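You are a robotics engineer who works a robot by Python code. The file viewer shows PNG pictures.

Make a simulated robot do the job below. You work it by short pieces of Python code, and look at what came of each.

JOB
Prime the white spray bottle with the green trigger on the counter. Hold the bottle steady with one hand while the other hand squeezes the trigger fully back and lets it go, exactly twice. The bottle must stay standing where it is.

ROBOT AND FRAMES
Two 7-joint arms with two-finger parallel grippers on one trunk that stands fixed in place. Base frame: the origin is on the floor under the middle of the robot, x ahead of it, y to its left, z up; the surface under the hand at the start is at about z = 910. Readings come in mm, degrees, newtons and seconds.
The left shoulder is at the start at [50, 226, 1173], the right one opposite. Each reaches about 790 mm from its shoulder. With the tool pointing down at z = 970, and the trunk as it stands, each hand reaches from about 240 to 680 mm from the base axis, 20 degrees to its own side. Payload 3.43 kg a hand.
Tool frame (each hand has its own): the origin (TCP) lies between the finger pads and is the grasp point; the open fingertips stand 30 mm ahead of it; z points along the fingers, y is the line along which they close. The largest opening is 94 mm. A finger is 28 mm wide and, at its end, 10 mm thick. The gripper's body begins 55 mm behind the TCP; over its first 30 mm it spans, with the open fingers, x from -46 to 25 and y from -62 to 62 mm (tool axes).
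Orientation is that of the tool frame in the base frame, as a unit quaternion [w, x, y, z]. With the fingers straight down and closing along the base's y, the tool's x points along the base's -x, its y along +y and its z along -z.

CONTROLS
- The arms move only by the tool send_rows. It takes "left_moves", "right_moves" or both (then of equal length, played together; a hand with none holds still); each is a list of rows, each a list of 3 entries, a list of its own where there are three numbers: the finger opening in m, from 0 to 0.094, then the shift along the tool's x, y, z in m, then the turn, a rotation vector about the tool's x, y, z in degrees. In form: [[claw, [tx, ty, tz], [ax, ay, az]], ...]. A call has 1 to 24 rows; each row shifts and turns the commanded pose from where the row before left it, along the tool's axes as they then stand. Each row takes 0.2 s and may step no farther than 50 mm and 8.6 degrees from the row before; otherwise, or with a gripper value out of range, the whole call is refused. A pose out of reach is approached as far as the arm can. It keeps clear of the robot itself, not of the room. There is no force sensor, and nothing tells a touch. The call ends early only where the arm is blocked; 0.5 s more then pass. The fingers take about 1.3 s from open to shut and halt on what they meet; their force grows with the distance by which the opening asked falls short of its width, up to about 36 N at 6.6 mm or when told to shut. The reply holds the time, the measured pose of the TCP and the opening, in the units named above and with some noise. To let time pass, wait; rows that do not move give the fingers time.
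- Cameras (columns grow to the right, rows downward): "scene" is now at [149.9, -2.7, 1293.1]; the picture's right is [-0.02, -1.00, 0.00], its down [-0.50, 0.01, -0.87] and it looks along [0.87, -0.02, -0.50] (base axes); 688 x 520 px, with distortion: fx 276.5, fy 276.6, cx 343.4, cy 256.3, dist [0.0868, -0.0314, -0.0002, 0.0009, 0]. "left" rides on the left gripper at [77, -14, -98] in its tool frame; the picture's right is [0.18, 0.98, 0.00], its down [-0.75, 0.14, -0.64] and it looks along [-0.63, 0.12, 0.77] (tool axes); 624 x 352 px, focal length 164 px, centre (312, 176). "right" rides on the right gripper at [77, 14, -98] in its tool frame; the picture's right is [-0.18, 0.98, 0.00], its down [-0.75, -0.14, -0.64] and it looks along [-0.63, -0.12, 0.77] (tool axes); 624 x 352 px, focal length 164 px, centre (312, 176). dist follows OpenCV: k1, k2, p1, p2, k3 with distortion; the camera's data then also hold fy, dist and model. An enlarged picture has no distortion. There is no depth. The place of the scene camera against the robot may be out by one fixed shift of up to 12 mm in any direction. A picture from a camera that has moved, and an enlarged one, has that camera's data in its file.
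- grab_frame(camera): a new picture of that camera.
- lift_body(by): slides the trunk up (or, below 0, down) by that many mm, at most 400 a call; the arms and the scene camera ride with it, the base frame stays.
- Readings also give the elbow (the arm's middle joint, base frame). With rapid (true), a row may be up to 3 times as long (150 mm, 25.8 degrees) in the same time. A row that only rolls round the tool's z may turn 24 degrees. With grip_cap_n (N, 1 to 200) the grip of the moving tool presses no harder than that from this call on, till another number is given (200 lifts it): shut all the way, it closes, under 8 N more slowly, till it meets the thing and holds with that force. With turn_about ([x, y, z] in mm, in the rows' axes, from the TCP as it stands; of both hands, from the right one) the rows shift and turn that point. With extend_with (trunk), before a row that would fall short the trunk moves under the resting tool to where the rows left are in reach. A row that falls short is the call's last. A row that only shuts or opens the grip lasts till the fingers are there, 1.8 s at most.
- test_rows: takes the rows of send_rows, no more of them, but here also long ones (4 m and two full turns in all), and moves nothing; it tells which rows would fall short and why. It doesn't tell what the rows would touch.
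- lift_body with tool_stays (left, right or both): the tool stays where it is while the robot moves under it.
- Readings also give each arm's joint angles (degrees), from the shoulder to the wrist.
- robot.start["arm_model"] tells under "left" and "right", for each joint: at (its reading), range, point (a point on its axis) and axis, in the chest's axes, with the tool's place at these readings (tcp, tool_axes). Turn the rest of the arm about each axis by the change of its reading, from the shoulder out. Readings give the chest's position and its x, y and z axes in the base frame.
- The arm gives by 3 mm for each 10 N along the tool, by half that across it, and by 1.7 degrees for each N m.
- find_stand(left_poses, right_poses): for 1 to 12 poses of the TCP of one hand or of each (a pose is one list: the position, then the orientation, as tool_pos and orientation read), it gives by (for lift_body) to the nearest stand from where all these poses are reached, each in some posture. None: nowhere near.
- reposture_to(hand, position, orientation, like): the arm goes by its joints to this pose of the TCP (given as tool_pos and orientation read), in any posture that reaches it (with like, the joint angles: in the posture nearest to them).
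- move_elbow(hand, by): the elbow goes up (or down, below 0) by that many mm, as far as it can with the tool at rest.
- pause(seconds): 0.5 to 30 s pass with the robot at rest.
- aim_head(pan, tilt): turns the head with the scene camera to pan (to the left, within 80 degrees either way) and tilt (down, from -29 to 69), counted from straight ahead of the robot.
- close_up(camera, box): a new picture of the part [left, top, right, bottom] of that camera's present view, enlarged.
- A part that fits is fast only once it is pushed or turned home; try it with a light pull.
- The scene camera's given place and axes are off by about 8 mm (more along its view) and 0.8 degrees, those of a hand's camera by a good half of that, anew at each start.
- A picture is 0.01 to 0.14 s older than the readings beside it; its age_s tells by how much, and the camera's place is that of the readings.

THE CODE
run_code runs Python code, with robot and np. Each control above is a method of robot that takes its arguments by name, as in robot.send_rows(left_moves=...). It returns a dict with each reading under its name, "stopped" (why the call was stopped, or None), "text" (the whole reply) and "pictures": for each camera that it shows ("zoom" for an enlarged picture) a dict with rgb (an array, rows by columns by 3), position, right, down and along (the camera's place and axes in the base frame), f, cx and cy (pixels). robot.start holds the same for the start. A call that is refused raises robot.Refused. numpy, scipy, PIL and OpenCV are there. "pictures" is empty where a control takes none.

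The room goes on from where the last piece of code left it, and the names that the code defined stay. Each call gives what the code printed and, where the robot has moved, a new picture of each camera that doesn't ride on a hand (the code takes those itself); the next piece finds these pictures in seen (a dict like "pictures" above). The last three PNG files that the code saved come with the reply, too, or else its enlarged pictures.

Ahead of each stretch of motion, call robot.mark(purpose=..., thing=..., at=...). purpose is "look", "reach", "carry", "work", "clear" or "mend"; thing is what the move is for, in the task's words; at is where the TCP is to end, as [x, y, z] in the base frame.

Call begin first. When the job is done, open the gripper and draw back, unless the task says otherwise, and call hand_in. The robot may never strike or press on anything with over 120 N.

Request:
begin()

```text
The code runs in /workdir/runs/start0.
time: 0.0
left_tool_pos: [377.7, 161.1, 1218.9]
left_orientation: [0.0, 0.0, 1.0, 0.0]
left_gripper_width: 94.1
left_joint angles: [131.7, 40.3, -97.6, 101.7, -54.7, 102.6, -116.8]
left_elbow: [235.2, 407.4, 1331.6]
right_tool_pos: [483.7, -199.3, 1180.2]
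right_orientation: [0.0, 0.0, 1.0, 0.0]
right_gripper_width: 94.1
right_joint angles: [109.2, 36.8, -81.7, 82.1, -76.7, 111.3, -131.1]
right_elbow: [291.2, -393.5, 1261.3]
trunk travel left (down, up): [-200.0, 67.0]
chest position: [-0.5, 1.2, 1173.3]
chest axes: [[1.0, 0.0, 0.0], [0.0, 1.0, 0.0], [0.0, 0.0, 1.0]]
head pan, tilt: [-1.4, 29.9]
at 0 s; pictures: scene
```

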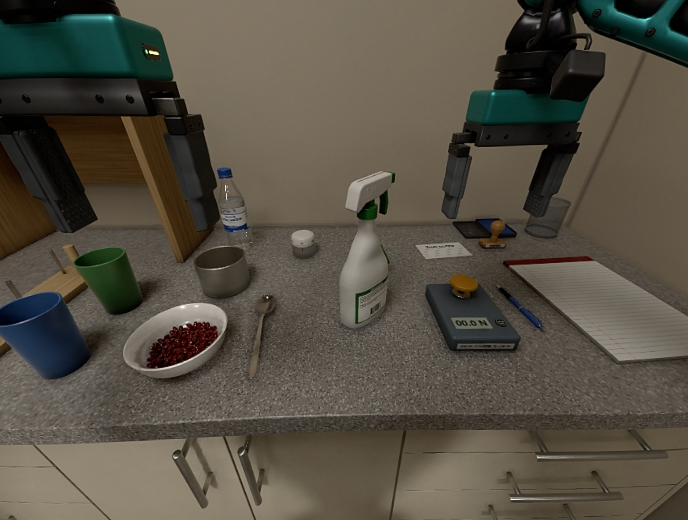

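```python
from PIL import Image
import json
print({k:(v if k not in('pictures','text') else None) for k,v in robot.start.items()})
def save(p,name):
    Image.fromarray(p['rgb']).save(name)
def info(p):
    return {k:(np.round(v,4).tolist() if not isinstance(v,str) else v) for k,v in p.items() if k!='rgb'}
r=robot.close_up(camera='scene',box=[300,150,440,340]); Z0=r['pictures']['zoom']; save(Z0,'z0.png'); print(info(Z0), Z0['rgb'].shape)
L0=robot.grab_frame(camera='left')['pictures']['left']; save(L0,'l0.png'); print(info(L0))
R0=robot.grab_frame(camera='right')['pictures']['right']; save(R0,'r0.png'); print(info(R0))
S0=robot.start['pictures']['scene']; print(info(S0))
```

```text
{'stopped': None, 'text': None, 'time': 0.0, 'left_tool_pos': [377.7, 161.1, 1218.9], 'left_orientation': [0.0, 0.0, 1.0, 0.0], 'left_gripper_width': 94.1, 'left_joint angles': [131.7, 40.3, -97.6, 101.7, -54.7, 102.6, -116.8], 'left_elbow': [235.2, 407.4, 1331.6], 'right_tool_pos': [483.7, -199.3, 1180.2], 'right_orientation': [0.0, 0.0, 1.0, 0.0], 'right_gripper_width': 94.1, 'right_joint angles': [109.2, 36.8, -81.7, 82.1, -76.7, 111.3, -131.1], 'right_elbow': [291.2, -393.5, 1261.3], 'trunk travel left (down, up)': [-200.0, 67.0], 'chest position': [-0.5, 1.2, 1173.3], 'chest axes': [[1.0, 0.0, 0.0], [0.0, 1.0, 0.0], [0.0, 0.0, 1.0]], 'head pan, tilt': [-1.4, 29.9], 'pictures': None, 'arm_model': {'left': {'at': [131.73, 40.34, -97.63, 101.69, -54.74, 102.6, -116.79], 'range': [[-66.0, 170.0], [-23.0, 147.0], [-147.0, 147.0], [2.0, 144.0], [-164.0, 164.0], [-115.0, 115.0], [-172.0, 172.0]], 'point': [[50.0, 161.2, 0.0], [50.0, 225.6, 0.0], [101.8, 284.6, 46.2], [234.2, 407.2, 160.7], [289.0, 334.8, 192.5], [377.0, 160.7, 236.2], [377.0, 160.7, 181.2]], 'axis': [[0.0, -1.0, 0.0], [-0.6657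, 0.0, 0.7462], [-0.5688, -0.6473, -0.5074], [0.5957, 0.1012, -0.7968], [-0.44, 0.871, -0.2184], [0.8926, 0.4509, 0.0], [-0.0001, 0.0002, 1.0]], 'slides': [False, False, False, False, False, False, False], 'tcp': [377.0, 160.6, 46.2], 'tool_axes': [[-1.0, -0.0002, -0.0001], [-0.0002, 1.0, -0.0002], [0.0001, -0.0002, -1.0]]}, 'right': {'at': [109.16, 36.84, -81.67, 82.1, -76.66, 111.35, -131.07], 'range': [[-66.0, 170.0], [-23.0, 147.0], [-147.0, 147.0], [2.0, 144.0], [-164.0, 164.0], [-115.0, 115.0], [-172.0, 172.0]], 'point': [[50.0, -161.2, 0.0], [50.0, -225.6, 0.0], [118.9, -280.3, 23.9], [289.9, -391.9, 86.4], [361.1, -339.9, 125.0], [483.4, -199.6, 197.9], [483.4, -199.6, 142.9]], 'axis': [[0.0, -1.0, 0.0], [0.3282, 0.0, -0.9446], [0.756, -0.5996, 0.2627], [-0.4068, -0.1159, 0.9061], [0.6118, 0.702, 0.3645], [-0.7539, 0.657, 0.0002], [0.0002, 0.0004, -1.0]], 'slides': [False, False, False, False, False, False, False], 'tcp': [483.4, -199.5, 7.9], 'tool_axes': [[-1.0, -0.0001, -0.0002], [-0.0001, 1.0, 0.0004], [0.0002, 0.0004, -1.0]]}}}
{'position': [149.9, -2.7, 1293.1], 'right': [-0.0242, -0.9997, 0.0], 'down': [-0.4987, 0.0121, -0.8667], 'along': [0.8664, -0.021, -0.4988], 'f': 759.4, 'cx': 272.2, 'cy': 287.9, 'age_s': 0.028} (516, 688, 3)
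{'position': [299.4, 146.0, 1317.9], 'right': [-0.1847, 0.9828, 0.0005], 'down': [0.7536, 0.1414, 0.642], 'along': [0.6308, 0.119, -0.7667], 'f': 163.7, 'cx': 312.0, 'cy': 176.0, 'age_s': 0.03}
{'position': [406.4, -184.2, 1278.4], 'right': [0.1848, 0.9828, 0.0019], 'down': [0.7526, -0.1428, 0.6428], 'along': [0.632, -0.1174, -0.7661], 'f': 163.7, 'cx': 312.0, 'cy': 176.0, 'age_s': 0.044}
{'position': [149.9, -2.7, 1293.1], 'right': [-0.0242, -0.9997, 0.0], 'down': [-0.4987, 0.0121, -0.8667], 'along': [0.8664, -0.021, -0.4988], 'f': 276.5, 'cx': 343.4, 'cy': 256.3, 'fy': 276.6, 'dist': [0.0868, -0.0314, -0.0002, 0.0009, 0.0], 'model': 'radial', 'age_s': 0.028}
at 0 s; pictures: z0.png, l0.png, r0.png
```

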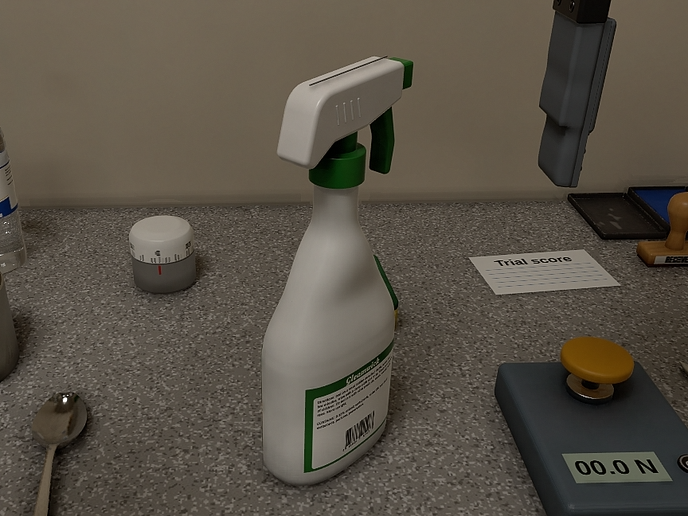

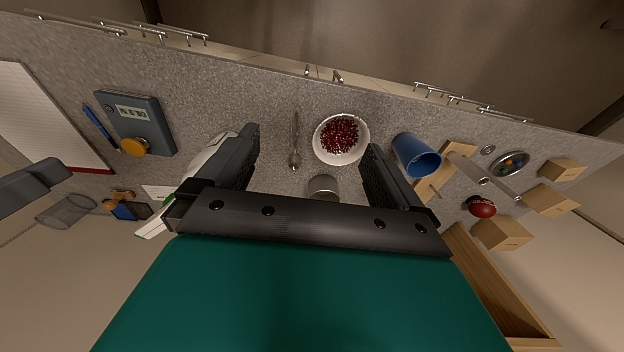

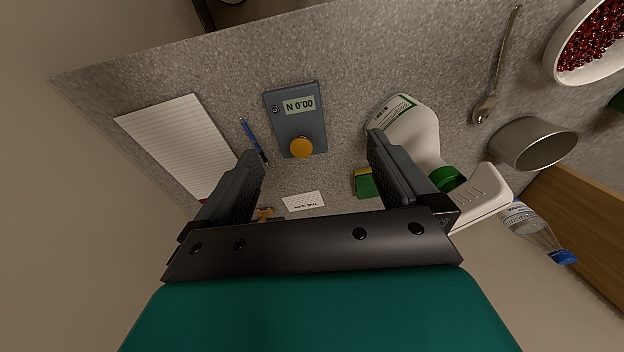

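```python
r=robot.close_up(camera='scene',box=[330,160,410,230]); Z1=r['pictures']['zoom']; save(Z1,'z1.png'); print(info(Z1), Z1['rgb'].shape)
r=robot.close_up(camera='scene',box=[310,240,420,340]); Z2=r['pictures']['zoom']; save(Z2,'z2.png'); print(info(Z2), Z2['rgb'].shape)
r=robot.close_up(camera='right',box=[340,80,540,250]); Z3=r['pictures']['zoom']; save(Z3,'z3.png'); print(info(Z3), Z3['rgb'].shape)
```

```text
{'position': [149.9, -2.7, 1293.1], 'right': [-0.0242, -0.9997, 0.0], 'down': [-0.4987, 0.0121, -0.8667], 'along': [0.8664, -0.021, -0.4988], 'f': 2063.7, 'cx': 146.9, 'cy': 711.1, 'age_s': 0.028} (516, 688, 3)
{'position': [149.9, -2.7, 1293.1], 'right': [-0.0242, -0.9997, 0.0], 'down': [-0.4987, 0.0121, -0.8667], 'along': [0.8664, -0.021, -0.4988], 'f': 1437.2, 'cx': 233.1, 'cy': 84.5, 'age_s': 0.028} (516, 688, 3)
{'position': [406.4, -184.2, 1278.4], 'right': [0.1848, 0.9828, 0.0019], 'down': [0.7526, -0.1428, 0.6428], 'along': [0.632, -0.1174, -0.7661], 'f': 339.1, 'cx': 47.0, 'cy': 198.8, 'age_s': 0.044} (352, 624, 3)
at 0 s; pictures: z1.png, z2.png, z3.png
```

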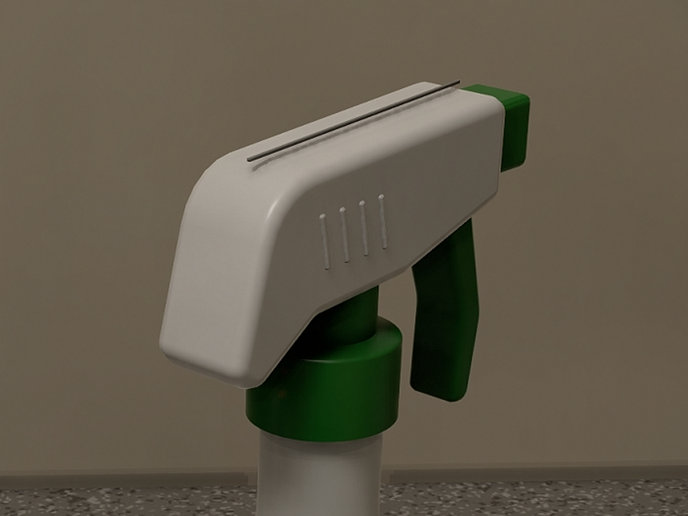

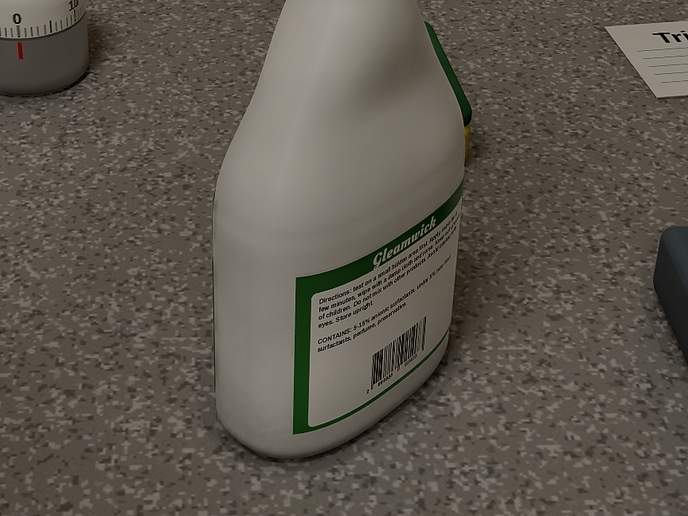

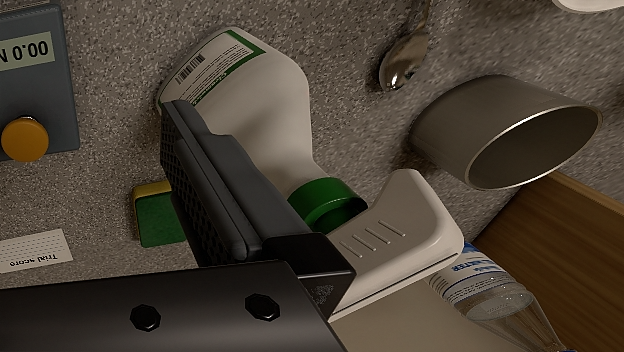

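```python
r=robot.close_up(camera='left',box=[110,120,270,250]); Z4=r['pictures']['zoom']; save(Z4,'z4.png'); print(info(Z4), Z4['rgb'].shape)
```

```text
{'position': [299.4, 146.0, 1317.9], 'right': [-0.1847, 0.9828, 0.0005], 'down': [0.7536, 0.1414, 0.642], 'along': [0.6308, 0.119, -0.7667], 'f': 443.4, 'cx': 642.3, 'cy': 151.6, 'age_s': 0.03} (352, 624, 3)
at 0 s; pictures: z4.png
```

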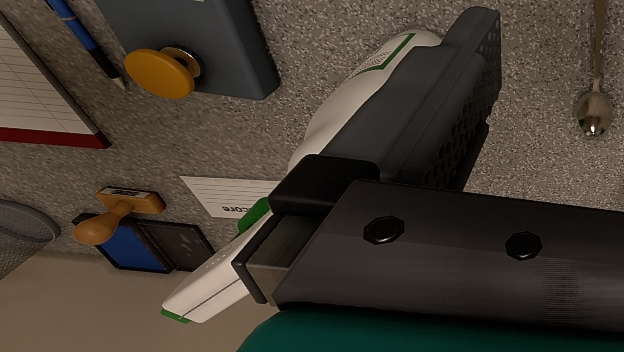

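```python
import cv2
def ray(p,u,v):
    if 'dist' in p:
        K=np.array([[p['f'],0,p['cx']],[0,p['fy'],p['cy']],[0,0,1]])
        x,y=cv2.undistortPoints(np.array([[[u,v]]],float),K,np.array(p['dist']))[0,0]
    else:
        x=(u-p['cx'])/p['f']; y=(v-p['cy'])/p['f']
    d=np.array(p['right'])*x+np.array(p['down'])*y+np.array(p['along'])
    return np.array(p['position'],float),d/np.linalg.norm(d)
def tri(*obs):
    A=np.zeros((3,3));b=np.zeros(3);rs=[]
    for p,u,v in obs:
        o,d=ray(p,u,v);M=np.eye(3)-np.outer(d,d);A+=M;b+=M@o;rs.append((o,M))
    X=np.linalg.solve(A,b)
    return X,[round(float(np.linalg.norm(M@(X-o))),1) for o,M in rs]
def onz(p,u,v,z):
    o,d=ray(p,u,v);return o+d*(z-o[2])/d[2]
def proj(p,X):
    X=np.atleast_2d(X)-np.array(p['position'])
    c=np.stack([X@np.array(p['right']),X@np.array(p['down']),X@np.array(p['along'])],1)
    x=c[:,0]/c[:,2];y=c[:,1]/c[:,2]
    if 'dist' in p:
        k1,k2,p1,p2,k3=p['dist'];r2=x*x+y*y;f=1+k1*r2+k2*r2*r2
        x,y=x*f+2*p1*x*y+p2*(r2+2*x*x),y*f+p1*(r2+2*y*y)+2*p2*x*y
    return np.stack([x*p['f']+p['cx'],y*p['f']+p['cy']],1)
np.set_printoptions(precision=1,suppress=True)
for a,b in zip([(322,215),(343,209),(362,203),(381,196),(327,268),(346,261),(366,254),(385,248)],[(405,236),(390,243),(375,250),(361,257),(380,222),(367,229),(354,236),(342,243)]):
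    print('rib',tri((Z1,*a),(Z3,*b)))
print('seam rear',tri((Z1,249,159),(Z3,462,252)))
print('seam front',tri((Z1,459,82),(Z4,182,315)))
print('label bl',tri((Z2,293,434),(Z3,228,30)))
print('label tl',tri((Z2,296,277),(Z3,266,52)))
print('label bl',tri((Z2,293,434),(Z3,228,30),(Z4,416,33)))
print('knob',tri((Z0,597,356),(Z3,24,139),(Z4,158,73)))
for uv in [(218,425),(240,450),(290,461),(350,440),(400,408),(440,365)]:
    print(uv,onz(Z2,*uv,910))
r=robot.close_up(camera='right',box=[425,150,525,240]); Z5=r['pictures']['zoom']; save(Z5,'z5.png')
r=robot.close_up(camera='left',box=[125,190,195,245]); Z6=r['pictures']['zoom']; save(Z6,'z6.png')
```

```text
rib (array([ 544.3,  -46.9, 1175.1]), [1.7, 1.7])
rib (array([ 548.1,  -51.5, 1175.1]), [1.7, 1.7])
rib (array([ 552.5,  -55.7, 1174.9]), [1.8, 1.8])
rib (array([ 556.8,  -60.1, 1175. ]), [1.9, 1.9])
rib (array([ 546.2,  -48.7, 1163.9]), [1.7, 1.7])
rib (array([ 550.1,  -52.9, 1164. ]), [1.7, 1.7])
rib (array([ 554. ,  -57.3, 1164.2]), [1.7, 1.7])
rib (array([ 558. ,  -61.6, 1164.3]), [1.6, 1.6])
seam rear (array([ 545.7,  -32.5, 1185.7]), [1.7, 1.7])
seam front (array([ 584.5,  -75.8, 1186.6]), [6.3, 6.3])
label bl (array([518.5, -33.5, 940. ]), [1.6, 1.6])
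label tl (array([ 517.6,  -32.9, 1008.5]), [1.5, 1.5])
label bl (array([519.5, -30.8, 933.4]), [5.6, 1.2, 5.9])
knob (array([ 570.7, -235.1,  984.9]), [7.8, 2.8, 7.6])
(218, 425) [557.1  -6.9 910. ]
(240, 450) [543.8 -14.8 910. ]
(290, 461) [537.7 -33.  910. ]
(350, 440) [548.  -56.1 910. ]
(400, 408) [564.7 -76.9 910. ]
(440, 365) [589.  -95.9 910. ]
at 0 s; pictures: z5.png, z6.png
```

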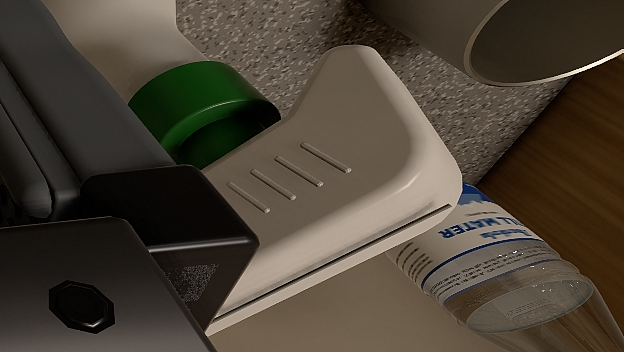

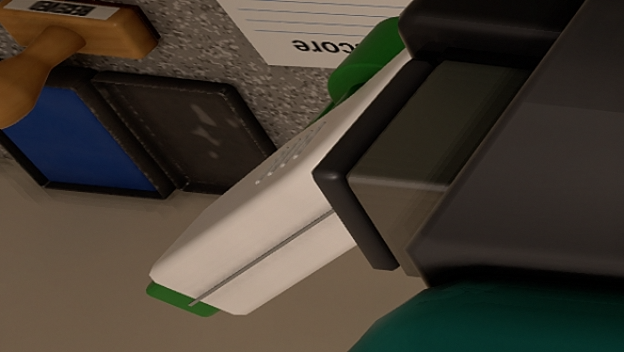

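```python
def cu(cam,box,name=None):
    p=robot.close_up(camera=cam,box=box)['pictures']['zoom']
    if name: save(p,name)
    return p
from PIL import ImageDraw
from scipy.spatial.transform import Rotation as Rot
def Rq(q): return Rot.from_quat([q[1],q[2],q[3],q[0]]).as_matrix()
def finger_pts(pos,R,w=94.1):
    out=[]
    for s in (-1,1):
        for (x,y) in [(-14,w/2),(14,w/2),(14,w/2+10),(-14,w/2+10)]:
            out.append(np.array(pos)+R@np.array([x,s*y,30]))
    return np.array(out)
def draw(p,pts,name,lines=None,scale=1):
    im=Image.fromarray(p['rgb']).resize((p['rgb'].shape[1]*scale,p['rgb'].shape[0]*scale),Image.LANCZOS);d=ImageDraw.Draw(im)
    if pts is not None:
        for u,v in proj(p,pts)*scale: d.ellipse([u-2,v-2,u+2,v+2],fill=(255,0,0))
    for l in (lines or []):
        d.line([tuple(x) for x in proj(p,l)*scale],fill=(255,255,0))
    im.save(name)
G1=cu('scene',[420,120,600,240]);G2=cu('scene',[10,140,240,250])
st=robot.start
draw(G1,finger_pts(st['right_tool_pos'],Rq(st['right_orientation'])),'g1.png',scale=2)
draw(G2,finger_pts(st['left_tool_pos'],Rq(st['left_orientation'])),'g2.png',scale=2)
draw(R0,finger_pts(st['right_tool_pos'],Rq(st['right_orientation'])),'g3.png',scale=2)
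```

```text
at 0 s; pictures: g1.png, g2.png, g3.png
```

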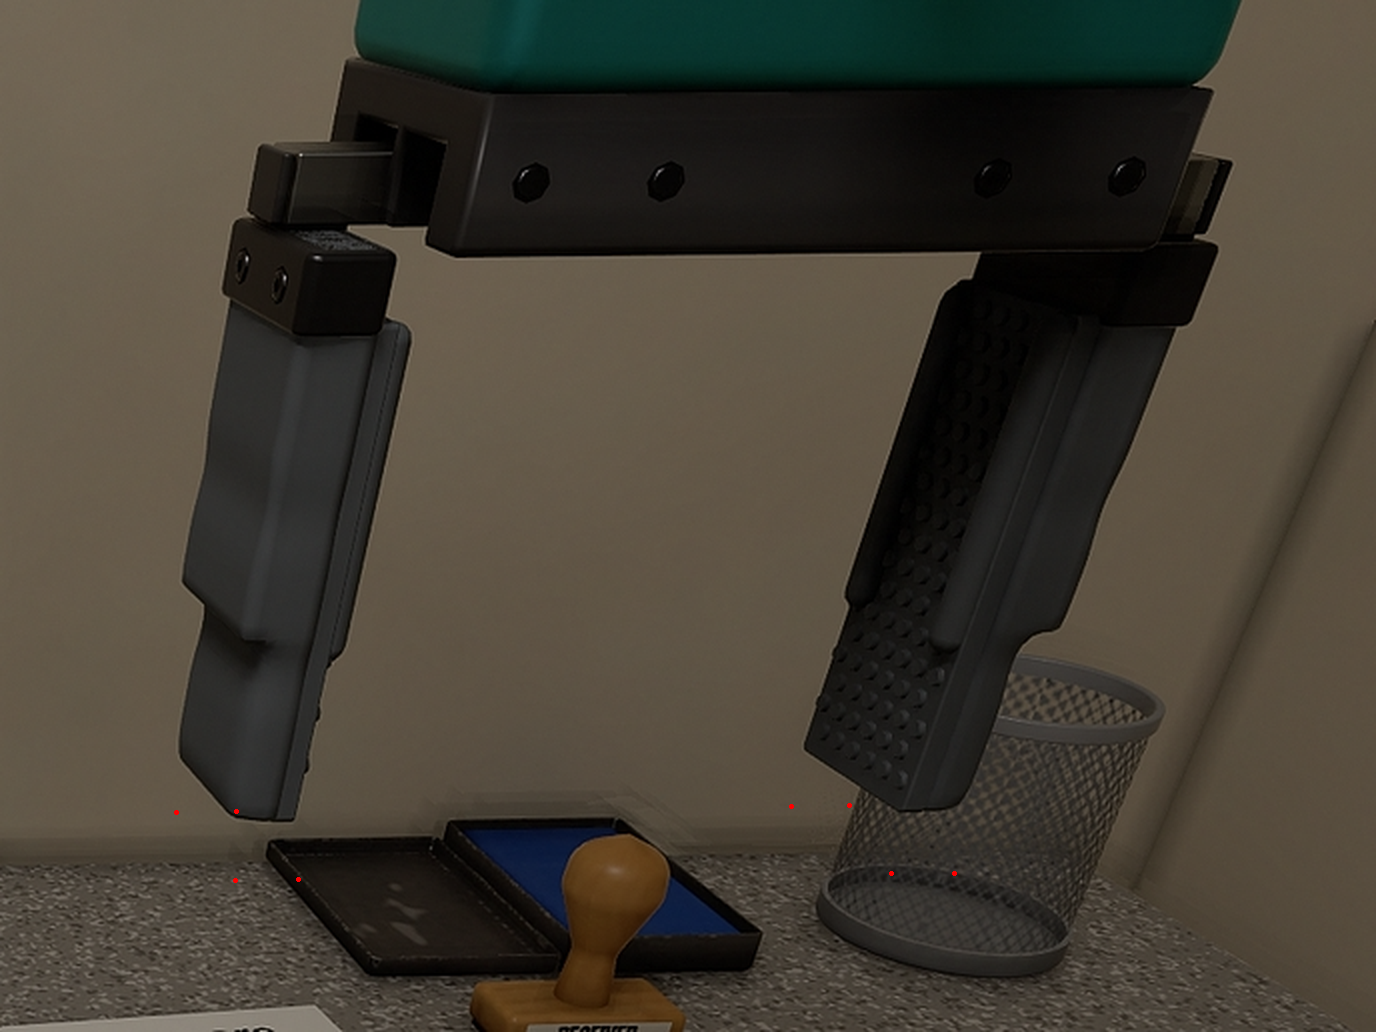

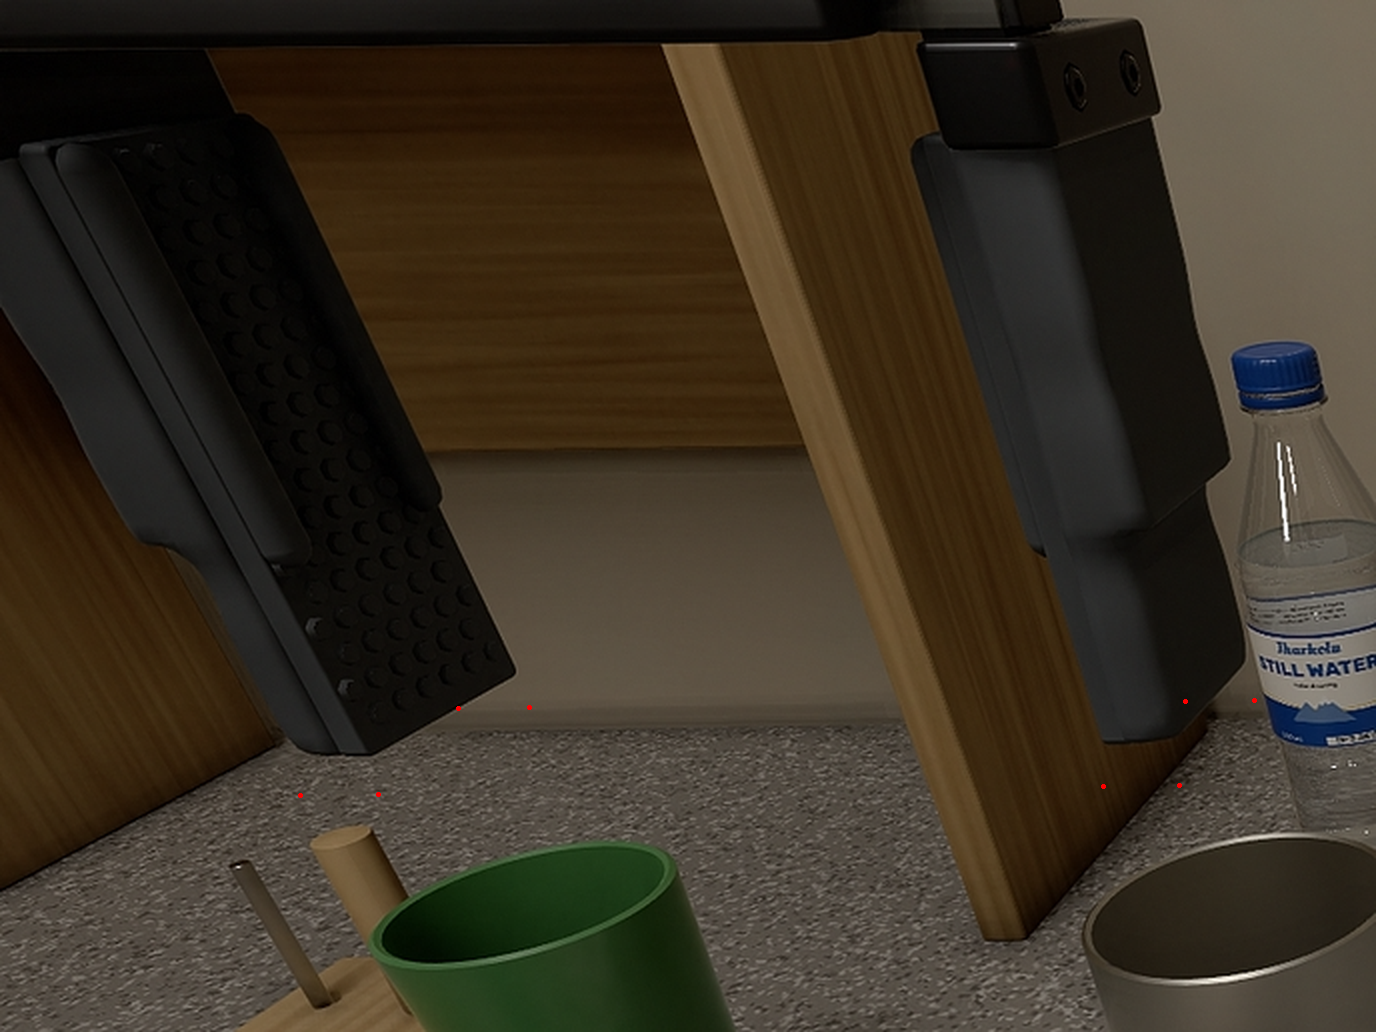

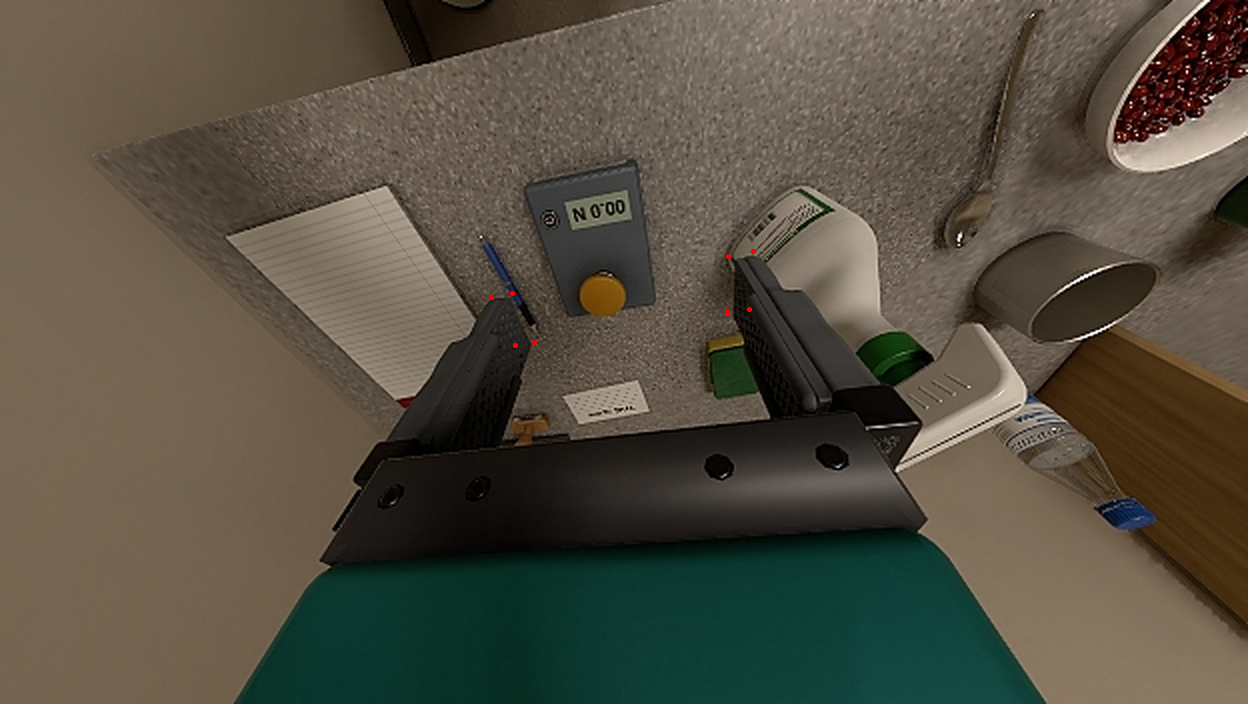

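```python
A1=cu('scene',[405,215,545,360]);A2=cu('right',[225,70,365,220]);A3=cu('left',[70,80,210,225])
def up(p,name,s=2):
    Image.fromarray(p['rgb']).resize((p['rgb'].shape[1]*s,p['rgb'].shape[0]*s),Image.LANCZOS).save(name)
up(A1,'a1.png');up(A2,'a2.png');up(A3,'a3.png')
```

```text
at 0 s; pictures: a1.png, a2.png, a3.png
```

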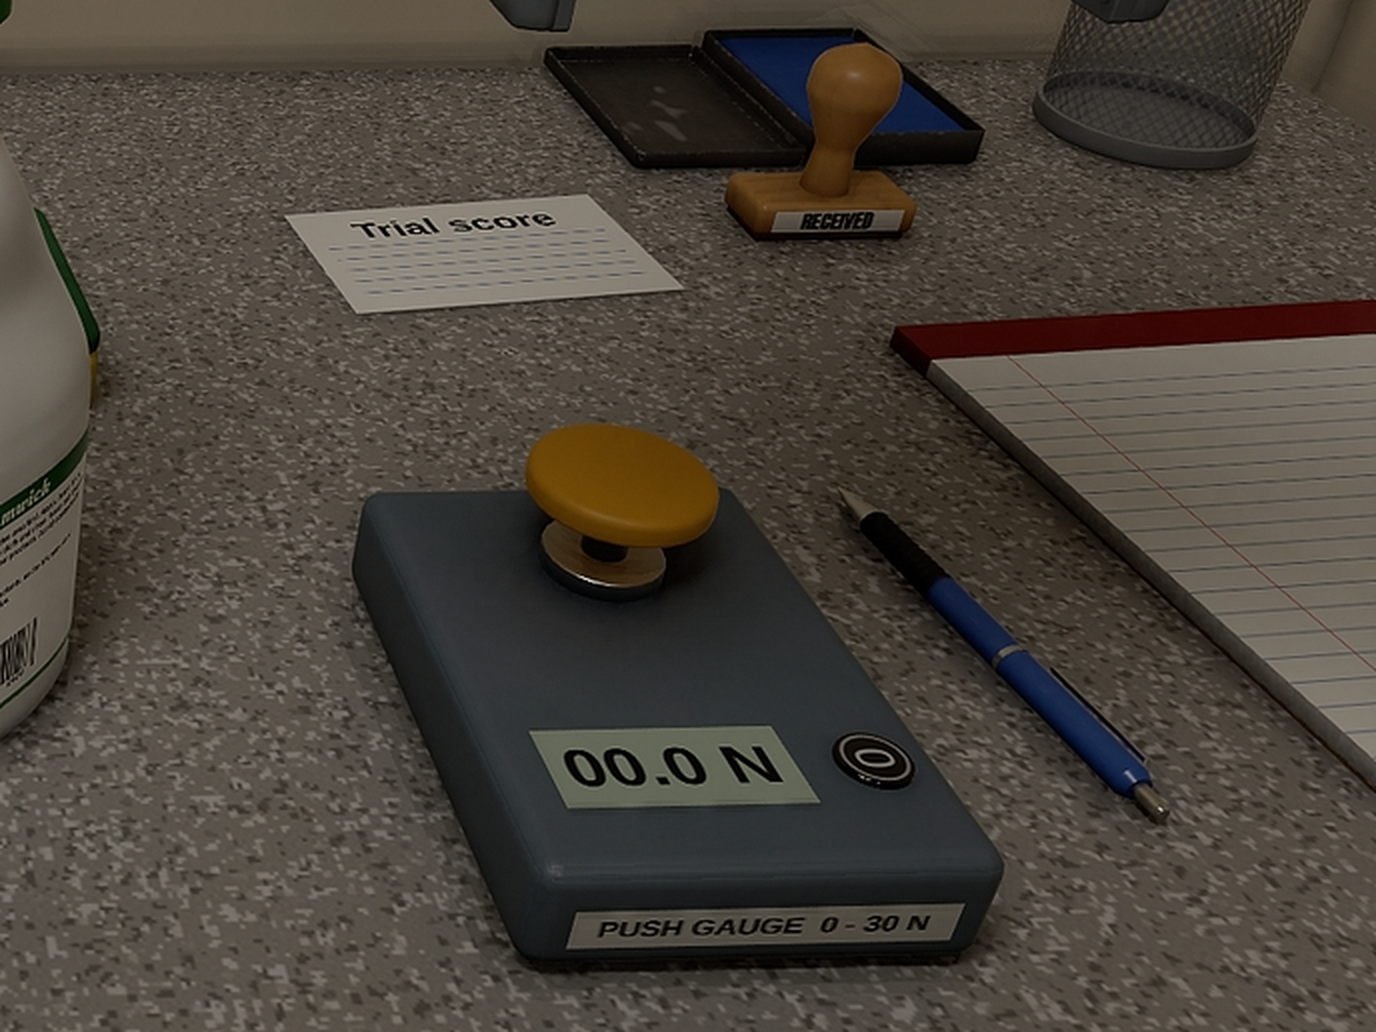

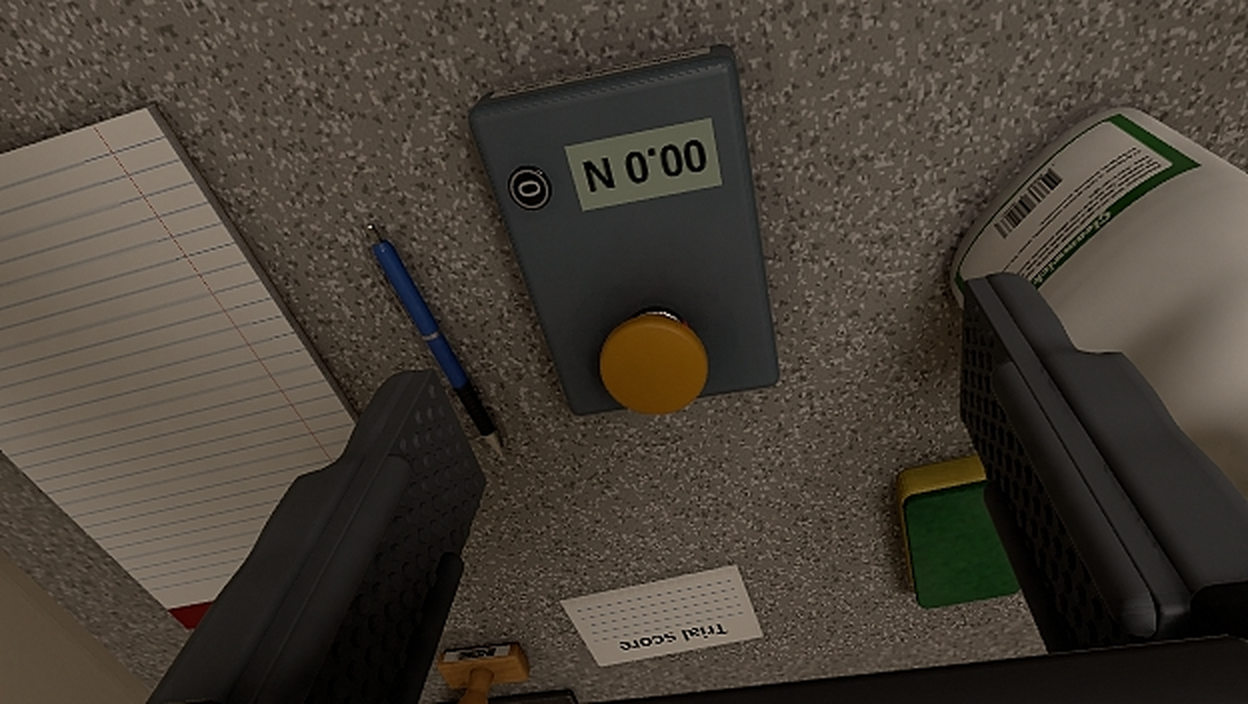

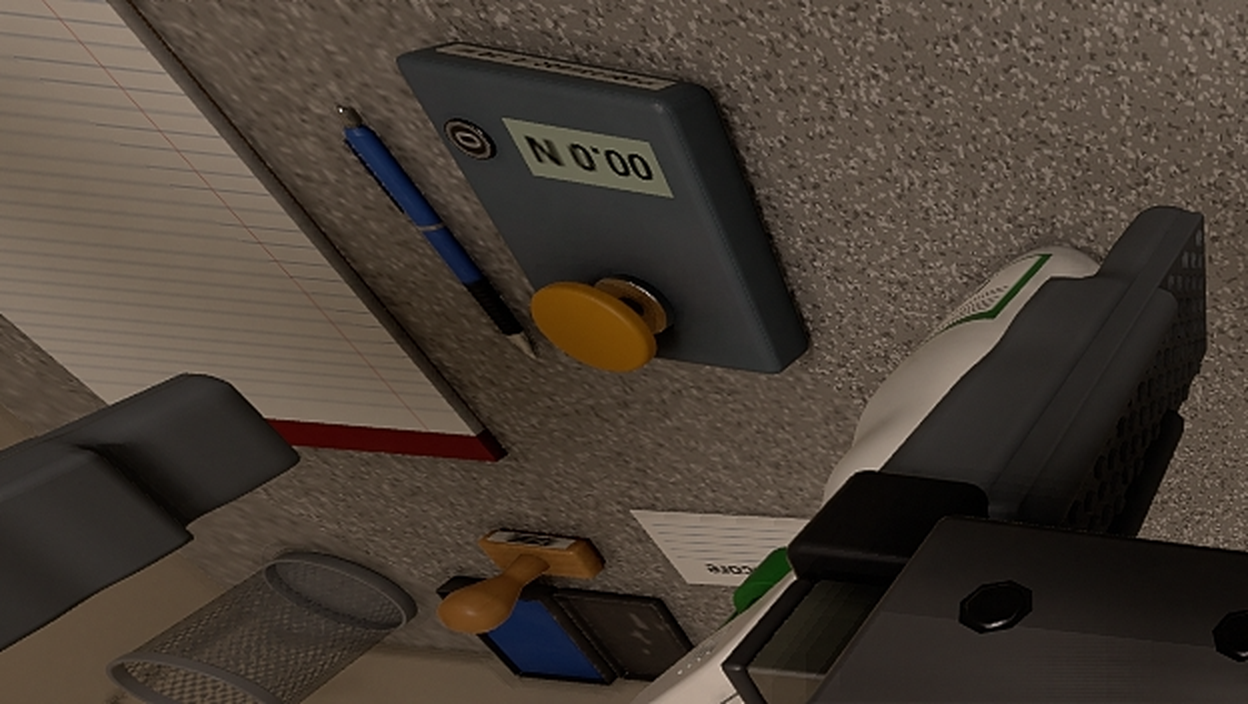

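```python
B1=cu('scene',[115,235,295,390]);B2=cu('right',[460,0,624,180]);B3=cu('left',[235,95,395,210])
up(B1,'a1.png');up(B2,'a2.png');up(B3,'a3.png')
```

```text
at 0 s; pictures: a1.png, a2.png, a3.png
```

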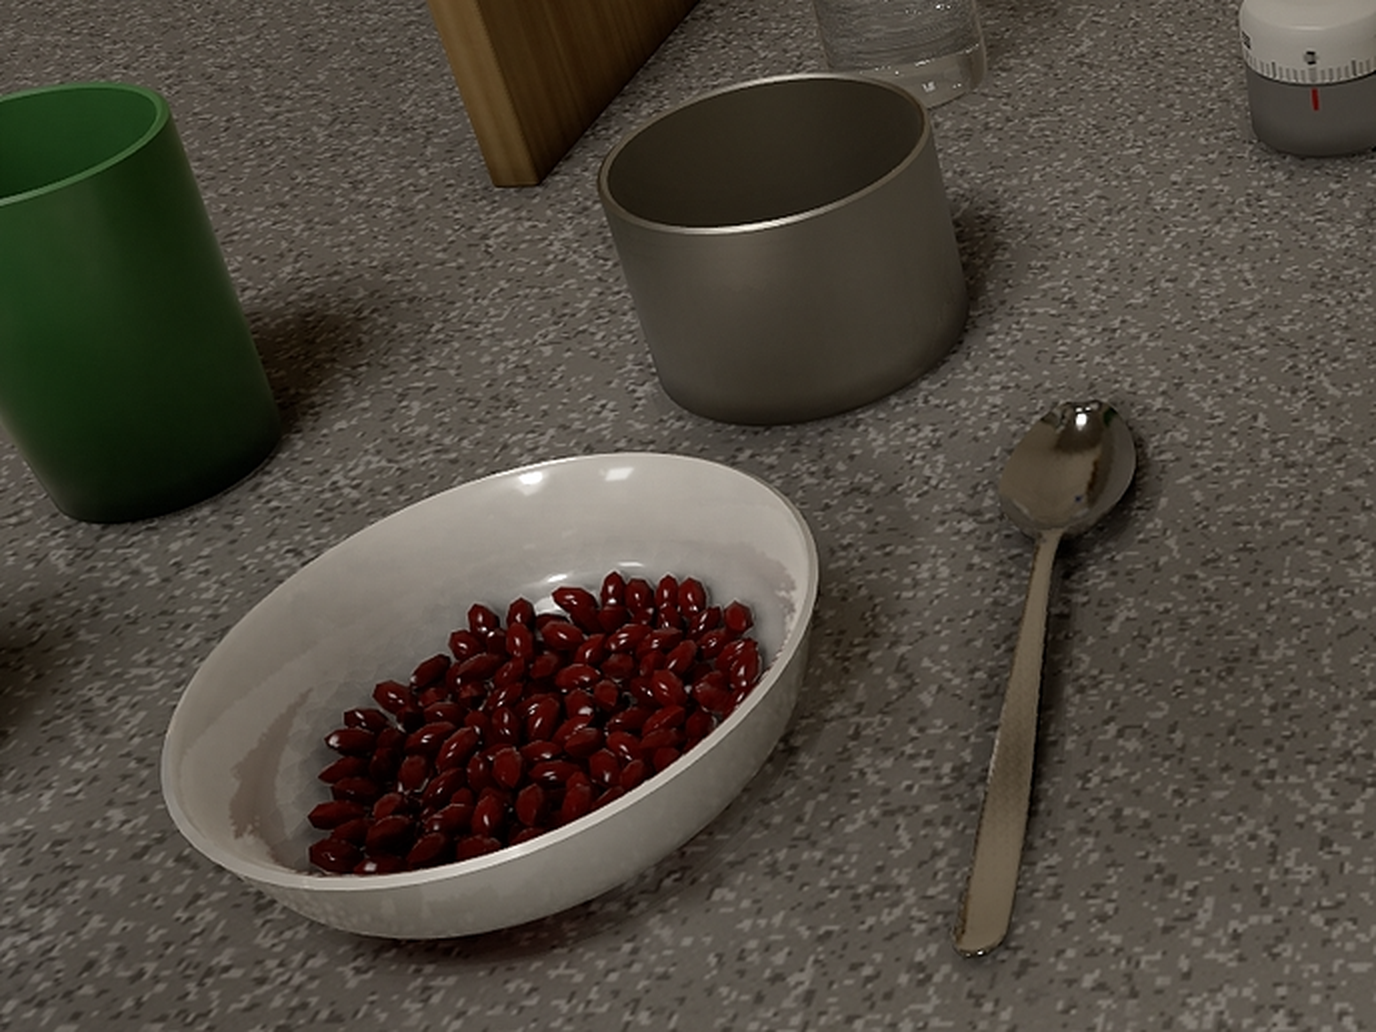

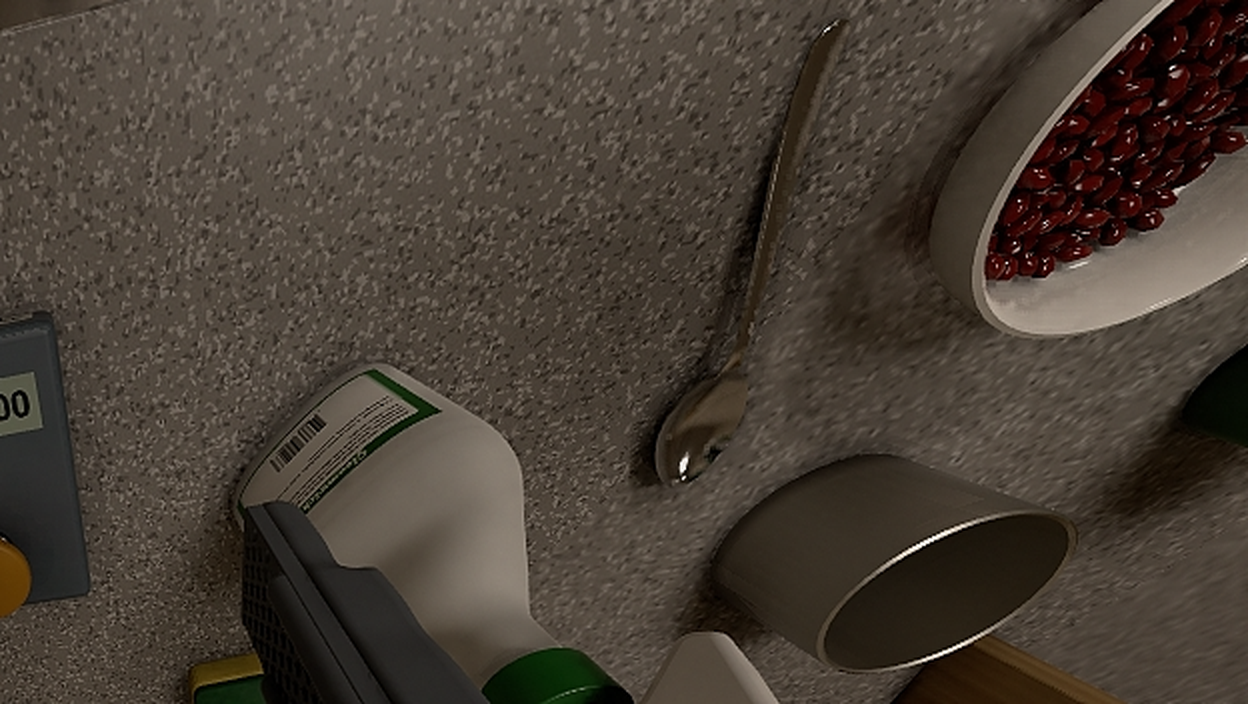

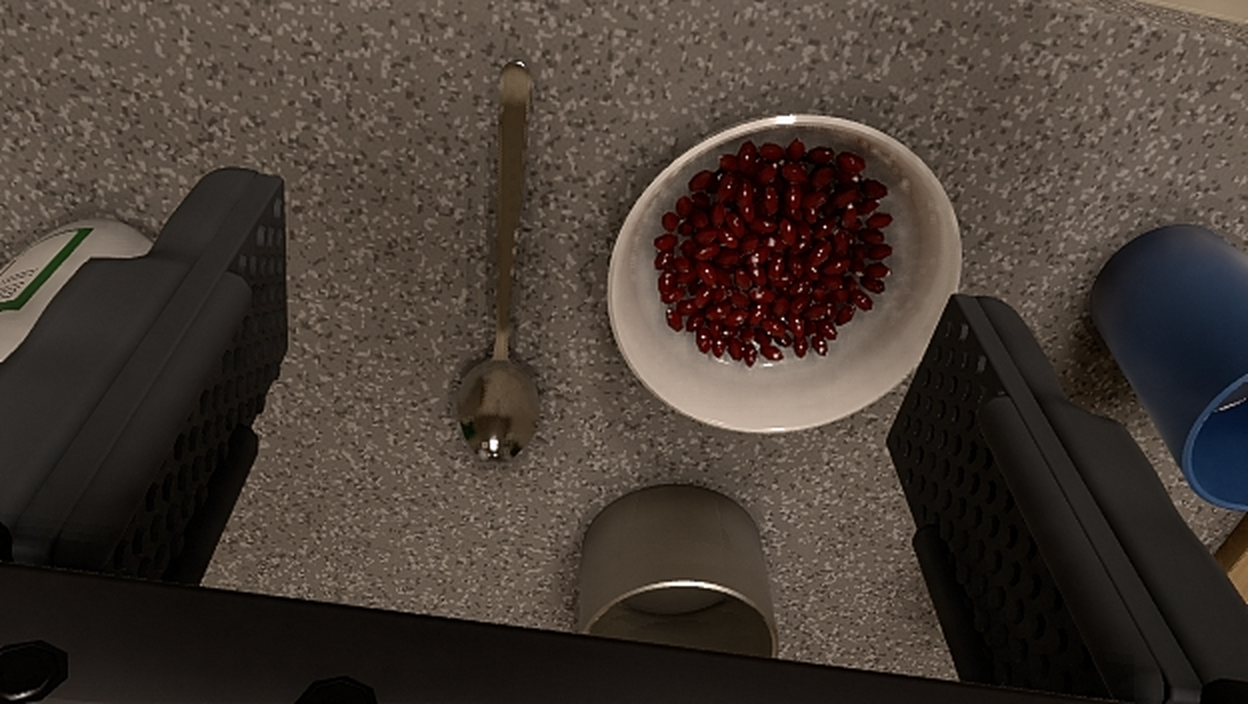

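```python
from scipy.optimize import least_squares
for p in (S0,Z0,Z1,Z2,G1,G2,A1,B1): p['cam']='scene'
for p in (R0,Z3,Z5,A2,B2): p['cam']='right'
for p in (L0,Z4,Z6,A3,B3): p['cam']='left'
CAL={c:np.zeros(6) for c in('scene','right','left')}
def cor(p,cal=None):
    c=(cal or CAL)[p['cam']]
    M=np.array([p['right'],p['down'],p['along']],float).T
    q=dict(p); q['position']=np.array(p['position'])+M@c[:3]
    M2=M@Rot.from_rotvec(np.radians(c[3:])).as_matrix()
    q['right'],q['down'],q['along']=M2.T
    return q
h=lambda p,u,v:(p,u/2,v/2)
feat={
'd1':[h(A1,529,730),h(A2,721,186),h(A3,673,198)],
'd2':[h(A1,771,726),h(A2,584,211),h(A3,532,175)],
'd3':[h(A1,820,802),h(A2,565,146),h(A3,502,117)],
'd4':[h(A1,566,808),h(A2,711,118),h(A3,649,142)],
'btn':[h(A1,874,758),h(A2,529,188),h(A3,468,137)],
'c1':[h(A1,285,216),h(A2,764,636)],
'c2':[h(A1,586,194),h(A2,600,667),h(A3,688,584)],
'c3':[h(A1,683,289),h(A2,560,601),h(A3,630,510)],
'c4':[h(A1,358,313),h(A2,736,565)],
'pen':[h(A1,1008,656),h(A2,431,337),h(A3,431,227)],
'lbl':[(Z2,293,434),h(A2,1116,114),h(A3,1052,254)],
'ltl':[(Z2,296,277),h(A2,1201,165),h(A3,995,318)],
'spoon':[h(B1,975,956),h(B2,840,19),h(B3,517,61)],
'spoon2':[h(B1,1049,540),h(B2,742,350),h(B3,501,355)],
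'bean':[h(B1,482,618),h(B2,1160,198),h(B3,820,346)],
'seamR':[(Z1,249,159),(Z5,449,207)],
'seamF':[(Z1,459,82),(Z6,191,304)],
'rib1t':[(Z1,322,215),(Z5,349,171)],'rib4t':[(Z1,381,196),(Z5,267,211)],
'rib1b':[(Z1,327,268),(Z5,303,145)],'rib4b':[(Z1,385,248),(Z5,231,185)],
}
pr,Rr=np.array(st['right_tool_pos']),Rq(st['right_orientation']);pl,Rl=np.array(st['left_tool_pos']),Rq(st['left_orientation'])
# fingertip inner corners: (hand pose, sx, sy, obs)
fing=[(pr,Rr,1,1,h(G1,296,821)),(pr,Rr,1,-1,h(G1,903,811)),(pr,Rr,-1,-1,h(G1,804,747)),
(pl,Rl,1,1,h(G2,371,755)),(pl,Rl,-1,1,h(G2,516,673)),(pl,Rl,1,-1,h(G2,1104,742)),
(pr,Rr,1,-1,h(A2,434,370)),(pr,Rr,-1,-1,h(A2,486,483)),(pr,Rr,1,1,h(A2,966,281)),(pr,Rr,-1,1,h(A2,961,418)),
(pl,Rl,1,-1,h(B3,283,177)),(pl,Rl,-1,-1,h(B3,287,345)),(pl,Rl,1,1,h(B3,952,294)),(pl,Rl,-1,1,h(B3,887,443))]
def ba(feat,fing,verbose=True):
    names=list(feat)
    X0=[tri(*[(cor(p),u,v) for p,u,v in feat[n]])[0] for n in names]
    def res(x,det=False):
        cal={'scene':x[0:6],'right':x[6:12],'left':x[12:18]};hw,dy,dz,zt=x[18:22];P=x[22:].reshape(-1,3);r=[];D={}
        for n,X in zip(names,P):
            D[n]=[]
            for p,u,v in feat[n]:
                e=(proj(cor(p,cal),X)[0]-[u,v]);s=max(0.7,p['f']*0.0012);r+=list(e/s);D[n].append(e)
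            if n in('c1','c2','c3','c4'): r.append((X[2]-zt)/0.5)
        for i,(pos,R,sx,sy,(p,u,v)) in enumerate(fing):
            X=pos+R@np.array([sx*hw,sy*(47+dy),30+dz]);e=proj(cor(p,cal),X)[0]-[u,v]
            s=p['f']*0.6/np.linalg.norm(X-p['position']);r+=list(e/s);D['f%d'%i]=e
        r+=list(x[0:3]/8)+list(x[3:6]/0.6)+list(x[6:9]/3)+list(x[9:12]/0.4)+list(x[12:15]/3)+list(x[15:18]/0.4)
        r+=[(hw-13.5)/1,dy/1,dz/0.7,(zt-910)/5]
        return D if det else np.array(r)
    x0=np.r_[CAL['scene'],CAL['right'],CAL['left'],13.5,0,0,910,np.ravel(X0)]
    s=least_squares(res,x0,loss='soft_l1')
    x=s.x;CAL.update({'scene':x[0:6],'right':x[6:12],'left':x[12:18]})
    P=dict(zip(names,x[22:].reshape(-1,3)))
    if verbose:
        print({k:np.round(v,2).tolist() for k,v in CAL.items()},x[18:22],s.cost)
        D=res(x,True)
        for n in D: print(n,P.get(n,''),np.ravel(D[n]))
    return P
P=ba(feat,fing)
```

```text
{'scene': [1.89, 4.1, 0.72, -0.57, -0.31, 0.4], 'right': [-0.41, -2.79, 4.48, -0.19, -0.09, -0.06], 'left': [-0.3, 5.11, 1.45, 0.34, -0.22, 0.09]} [ 13.6   0.7  -0.2 911.3] 25.201662605189256
d1 [ 513.6 -197.6  945.9] [ 0.1 -0.3 -0.1 -0.1  0.1 -0.1]
d2 [ 512.7 -256.7  946.8] [-0.6 -1.1 -0.7 -0.1  0.2 -0.5]
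d3 [ 486.7 -256.5  946.3] [-0.5 -0.  -0.1  0.2 -0.1 -0.3]
d4 [ 487.2 -197.   945.9] [ 0.2 -0.2 -0.1 -0.1  0.1  0. ]
btn [ 499.1 -275.6  947.6] [ 0.1  0.2  0.1 -0.1 -0.   0.3]
c1 [ 845.  -222.9  911.3] [-0.3 -0.1 -0.2 -0.1]
c2 [ 858.7 -349.4  911.3] [ 0.3  0.1  0.2  0.2  0.  -0.1]
c3 [ 782.1 -356.8  911.3] [ 0.3  0.1  0.3  0.2 -0.  -0.1]
c4 [ 769.3 -231.2  911.3] [-0.2  0.1 -0.1  0. ]
pen [ 571.3 -359.1  915.2] [ 0.6 -0.1  0.4  0.1  0.1 -0.1]
lbl [521.6 -31.8 926.2] [ 2.1 -0.   0.1 -0.2  0.4  0.3]
ltl [521.1 -31.1 995.8] [-0.2  1.   0.  -0.1 -0.2  0.8]
spoon [427.  133.7 912.7] [-0.1 -0.4 -0.5 -1.7  0.2  0.6]
spoon2 [546.  142.2 930.3] [-2.  -0.2  0.   1.2 -0.5 -2.8]
bean [514.  280.6 936.2] [-0.3  0.4  0.3  4.3 -0.3 -0.8]
seamR [ 549.7  -32.7 1177.6] [-0.1 -0.4 -0.  -0. ]
seamF [ 595.1  -80.5 1180.2] [-0.7  2.2 -0.2  0.4]
rib1t [ 546.2  -47.1 1167.1] [0.2 0.6 0.  0.1]
rib4t [ 558.8  -60.2 1166.9] [0.3 0.7 0.  0.1]
rib1b [ 548.2  -48.6 1155.8] [-0.1 -0.2 -0.  -0. ]
rib4b [ 560.5  -61.6 1156.2] [-0.8 -2.3 -0.1 -0.2]
f0  [0.3 0.3]
f1  [0.1 0.1]
f2  [0.6 0.4]
f3  [ 0.1 -0.1]
f4  [ 0.7 -0.1]
f5  [-0.4 -0.1]
f6  [0.  0.9]
f7  [0.8 0.6]
f8  [-0.1 -0.1]
f9  [ 0.2 -2.7]
f10  [-0.   0.2]
f11  [-0.2  1.9]
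f12  [ 0.8 -0.2]
f13  [-0.  -0.8]
at 0 s; pictures: none, as the robot has not moved
```

```python
th=np.radians(-46.4);U=np.array([np.cos(th),np.sin(th),0]);W=np.array([-np.sin(th),np.cos(th),0]);UP=np.array([0,0,1.])
def onw(p,u,v,w,O):
    o,d=ray(cor(p),u,v);return o+d*(w-(o-O)@W)/(d@W)
O=onw(Z1,322,405,0,P['seamR']);O[2]=0;print('axis',O)
def bf(X): return np.array([(X-O)@U,(X-O)@W,X[2]])
def fb(u,w,z): return O+U*u+W*w+UP*z
for n in ['seamR','seamF','rib1t','rib4b','lbl','ltl']: print(n,bf(P[n]))
for n,uv,w in [('rear bottom near',(250,388),-11),('rear bottom far',(161,352),11),('rear low near',(246,372),-12),('rear top near',(283,195),-11),('kink',(318,314),-12),('under',(410,268),-12),('front low',(498,192),-12),('front top',(502,102),-12),('nozzle top',(529,97),-8),('nozzle low',(525,164),-8),
 ('trig tip front',(466,396),-6),('trig tip rear near',(450,401),-6),('trig tip rear far',(411,387),6),('trig knee front',(479,312),-6),('trig knee rear far',(417,300),6),('trig top front',(471,220),-6),('trig knee rear near',(459,318),-6)]:
    print(n,bf(onw(Z1,*uv,w,O)))
# radii
for n,(a,b,v) in {'collar':(246,399,405),'neck':(258,381,480)}.items():
    o,d1=ray(cor(Z1),a,v);_,d2=ray(cor(Z1),b,v)
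    for d in (d1,d2):
        dh=d[:2]/np.linalg.norm(d[:2]);t=(O-o)[:2]@dh/np.linalg.norm(d[:2]);print(n,np.cross(dh,(O-o)[:2]),(o+d*t)[2])
def circ(r,z,u0=0,a=None):
    t=np.linspace(0,2*np.pi,60);return np.array([fb(u0+r*np.cos(x),(a or r)*np.sin(x),z) for x in t])
draw(cor(Z1),None,'a1.png',[circ(16.5,1113),circ(16.5,1129),circ(13.5,1100)],2)
draw(cor(Z5),None,'a2.png',[circ(16.5,1113),circ(16.5,1129),circ(13.5,1100)],2)
```

```text
axis [566.8 -50.7   0. ]
seamR [ -24.8    0.  1177.6]
seamF [  41.1   -0.  1180.2]
rib1t [ -16.8  -12.4 1167.1]
rib4b [   3.5  -12.1 1156.2]
lbl [-44.8 -19.7 926.2]
ltl [-45.7 -19.6 995.8]
rear bottom near [ -35.4  -11.  1136. ]
rear bottom far [ -38.4   11.  1138.7]
rear low near [ -37.8  -12.  1140.3]
rear top near [ -27.   -11.  1173.1]
kink [ -16.5  -12.  1146.8]
under [  12.6  -12.  1149.3]
front low [  41.9  -12.  1159.2]
front top [  40.8  -12.  1178.6]
nozzle top [  56.1   -8.  1176.1]
nozzle low [  56.8   -8.  1161.4]
trig tip front [  44.   -6. 1110.]
trig tip rear near [  38.    -6.  1110.6]
trig tip rear far [  38.8    6.  1110.4]
trig knee front [  46.6   -6.  1129.5]
trig knee rear far [  39.1    6.  1131.3]
trig top front [  41.    -6.  1151.9]
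trig knee rear near [  39.2   -6.  1130. ]
collar -16.462548026505992 1118.829016622745
collar 16.565353051919764 1119.7060956194714
neck -13.529141415968354 1101.0824887583133
neck 13.563078614277202 1101.8996074734919
at 0 s; pictures: a1.png, a2.png
```

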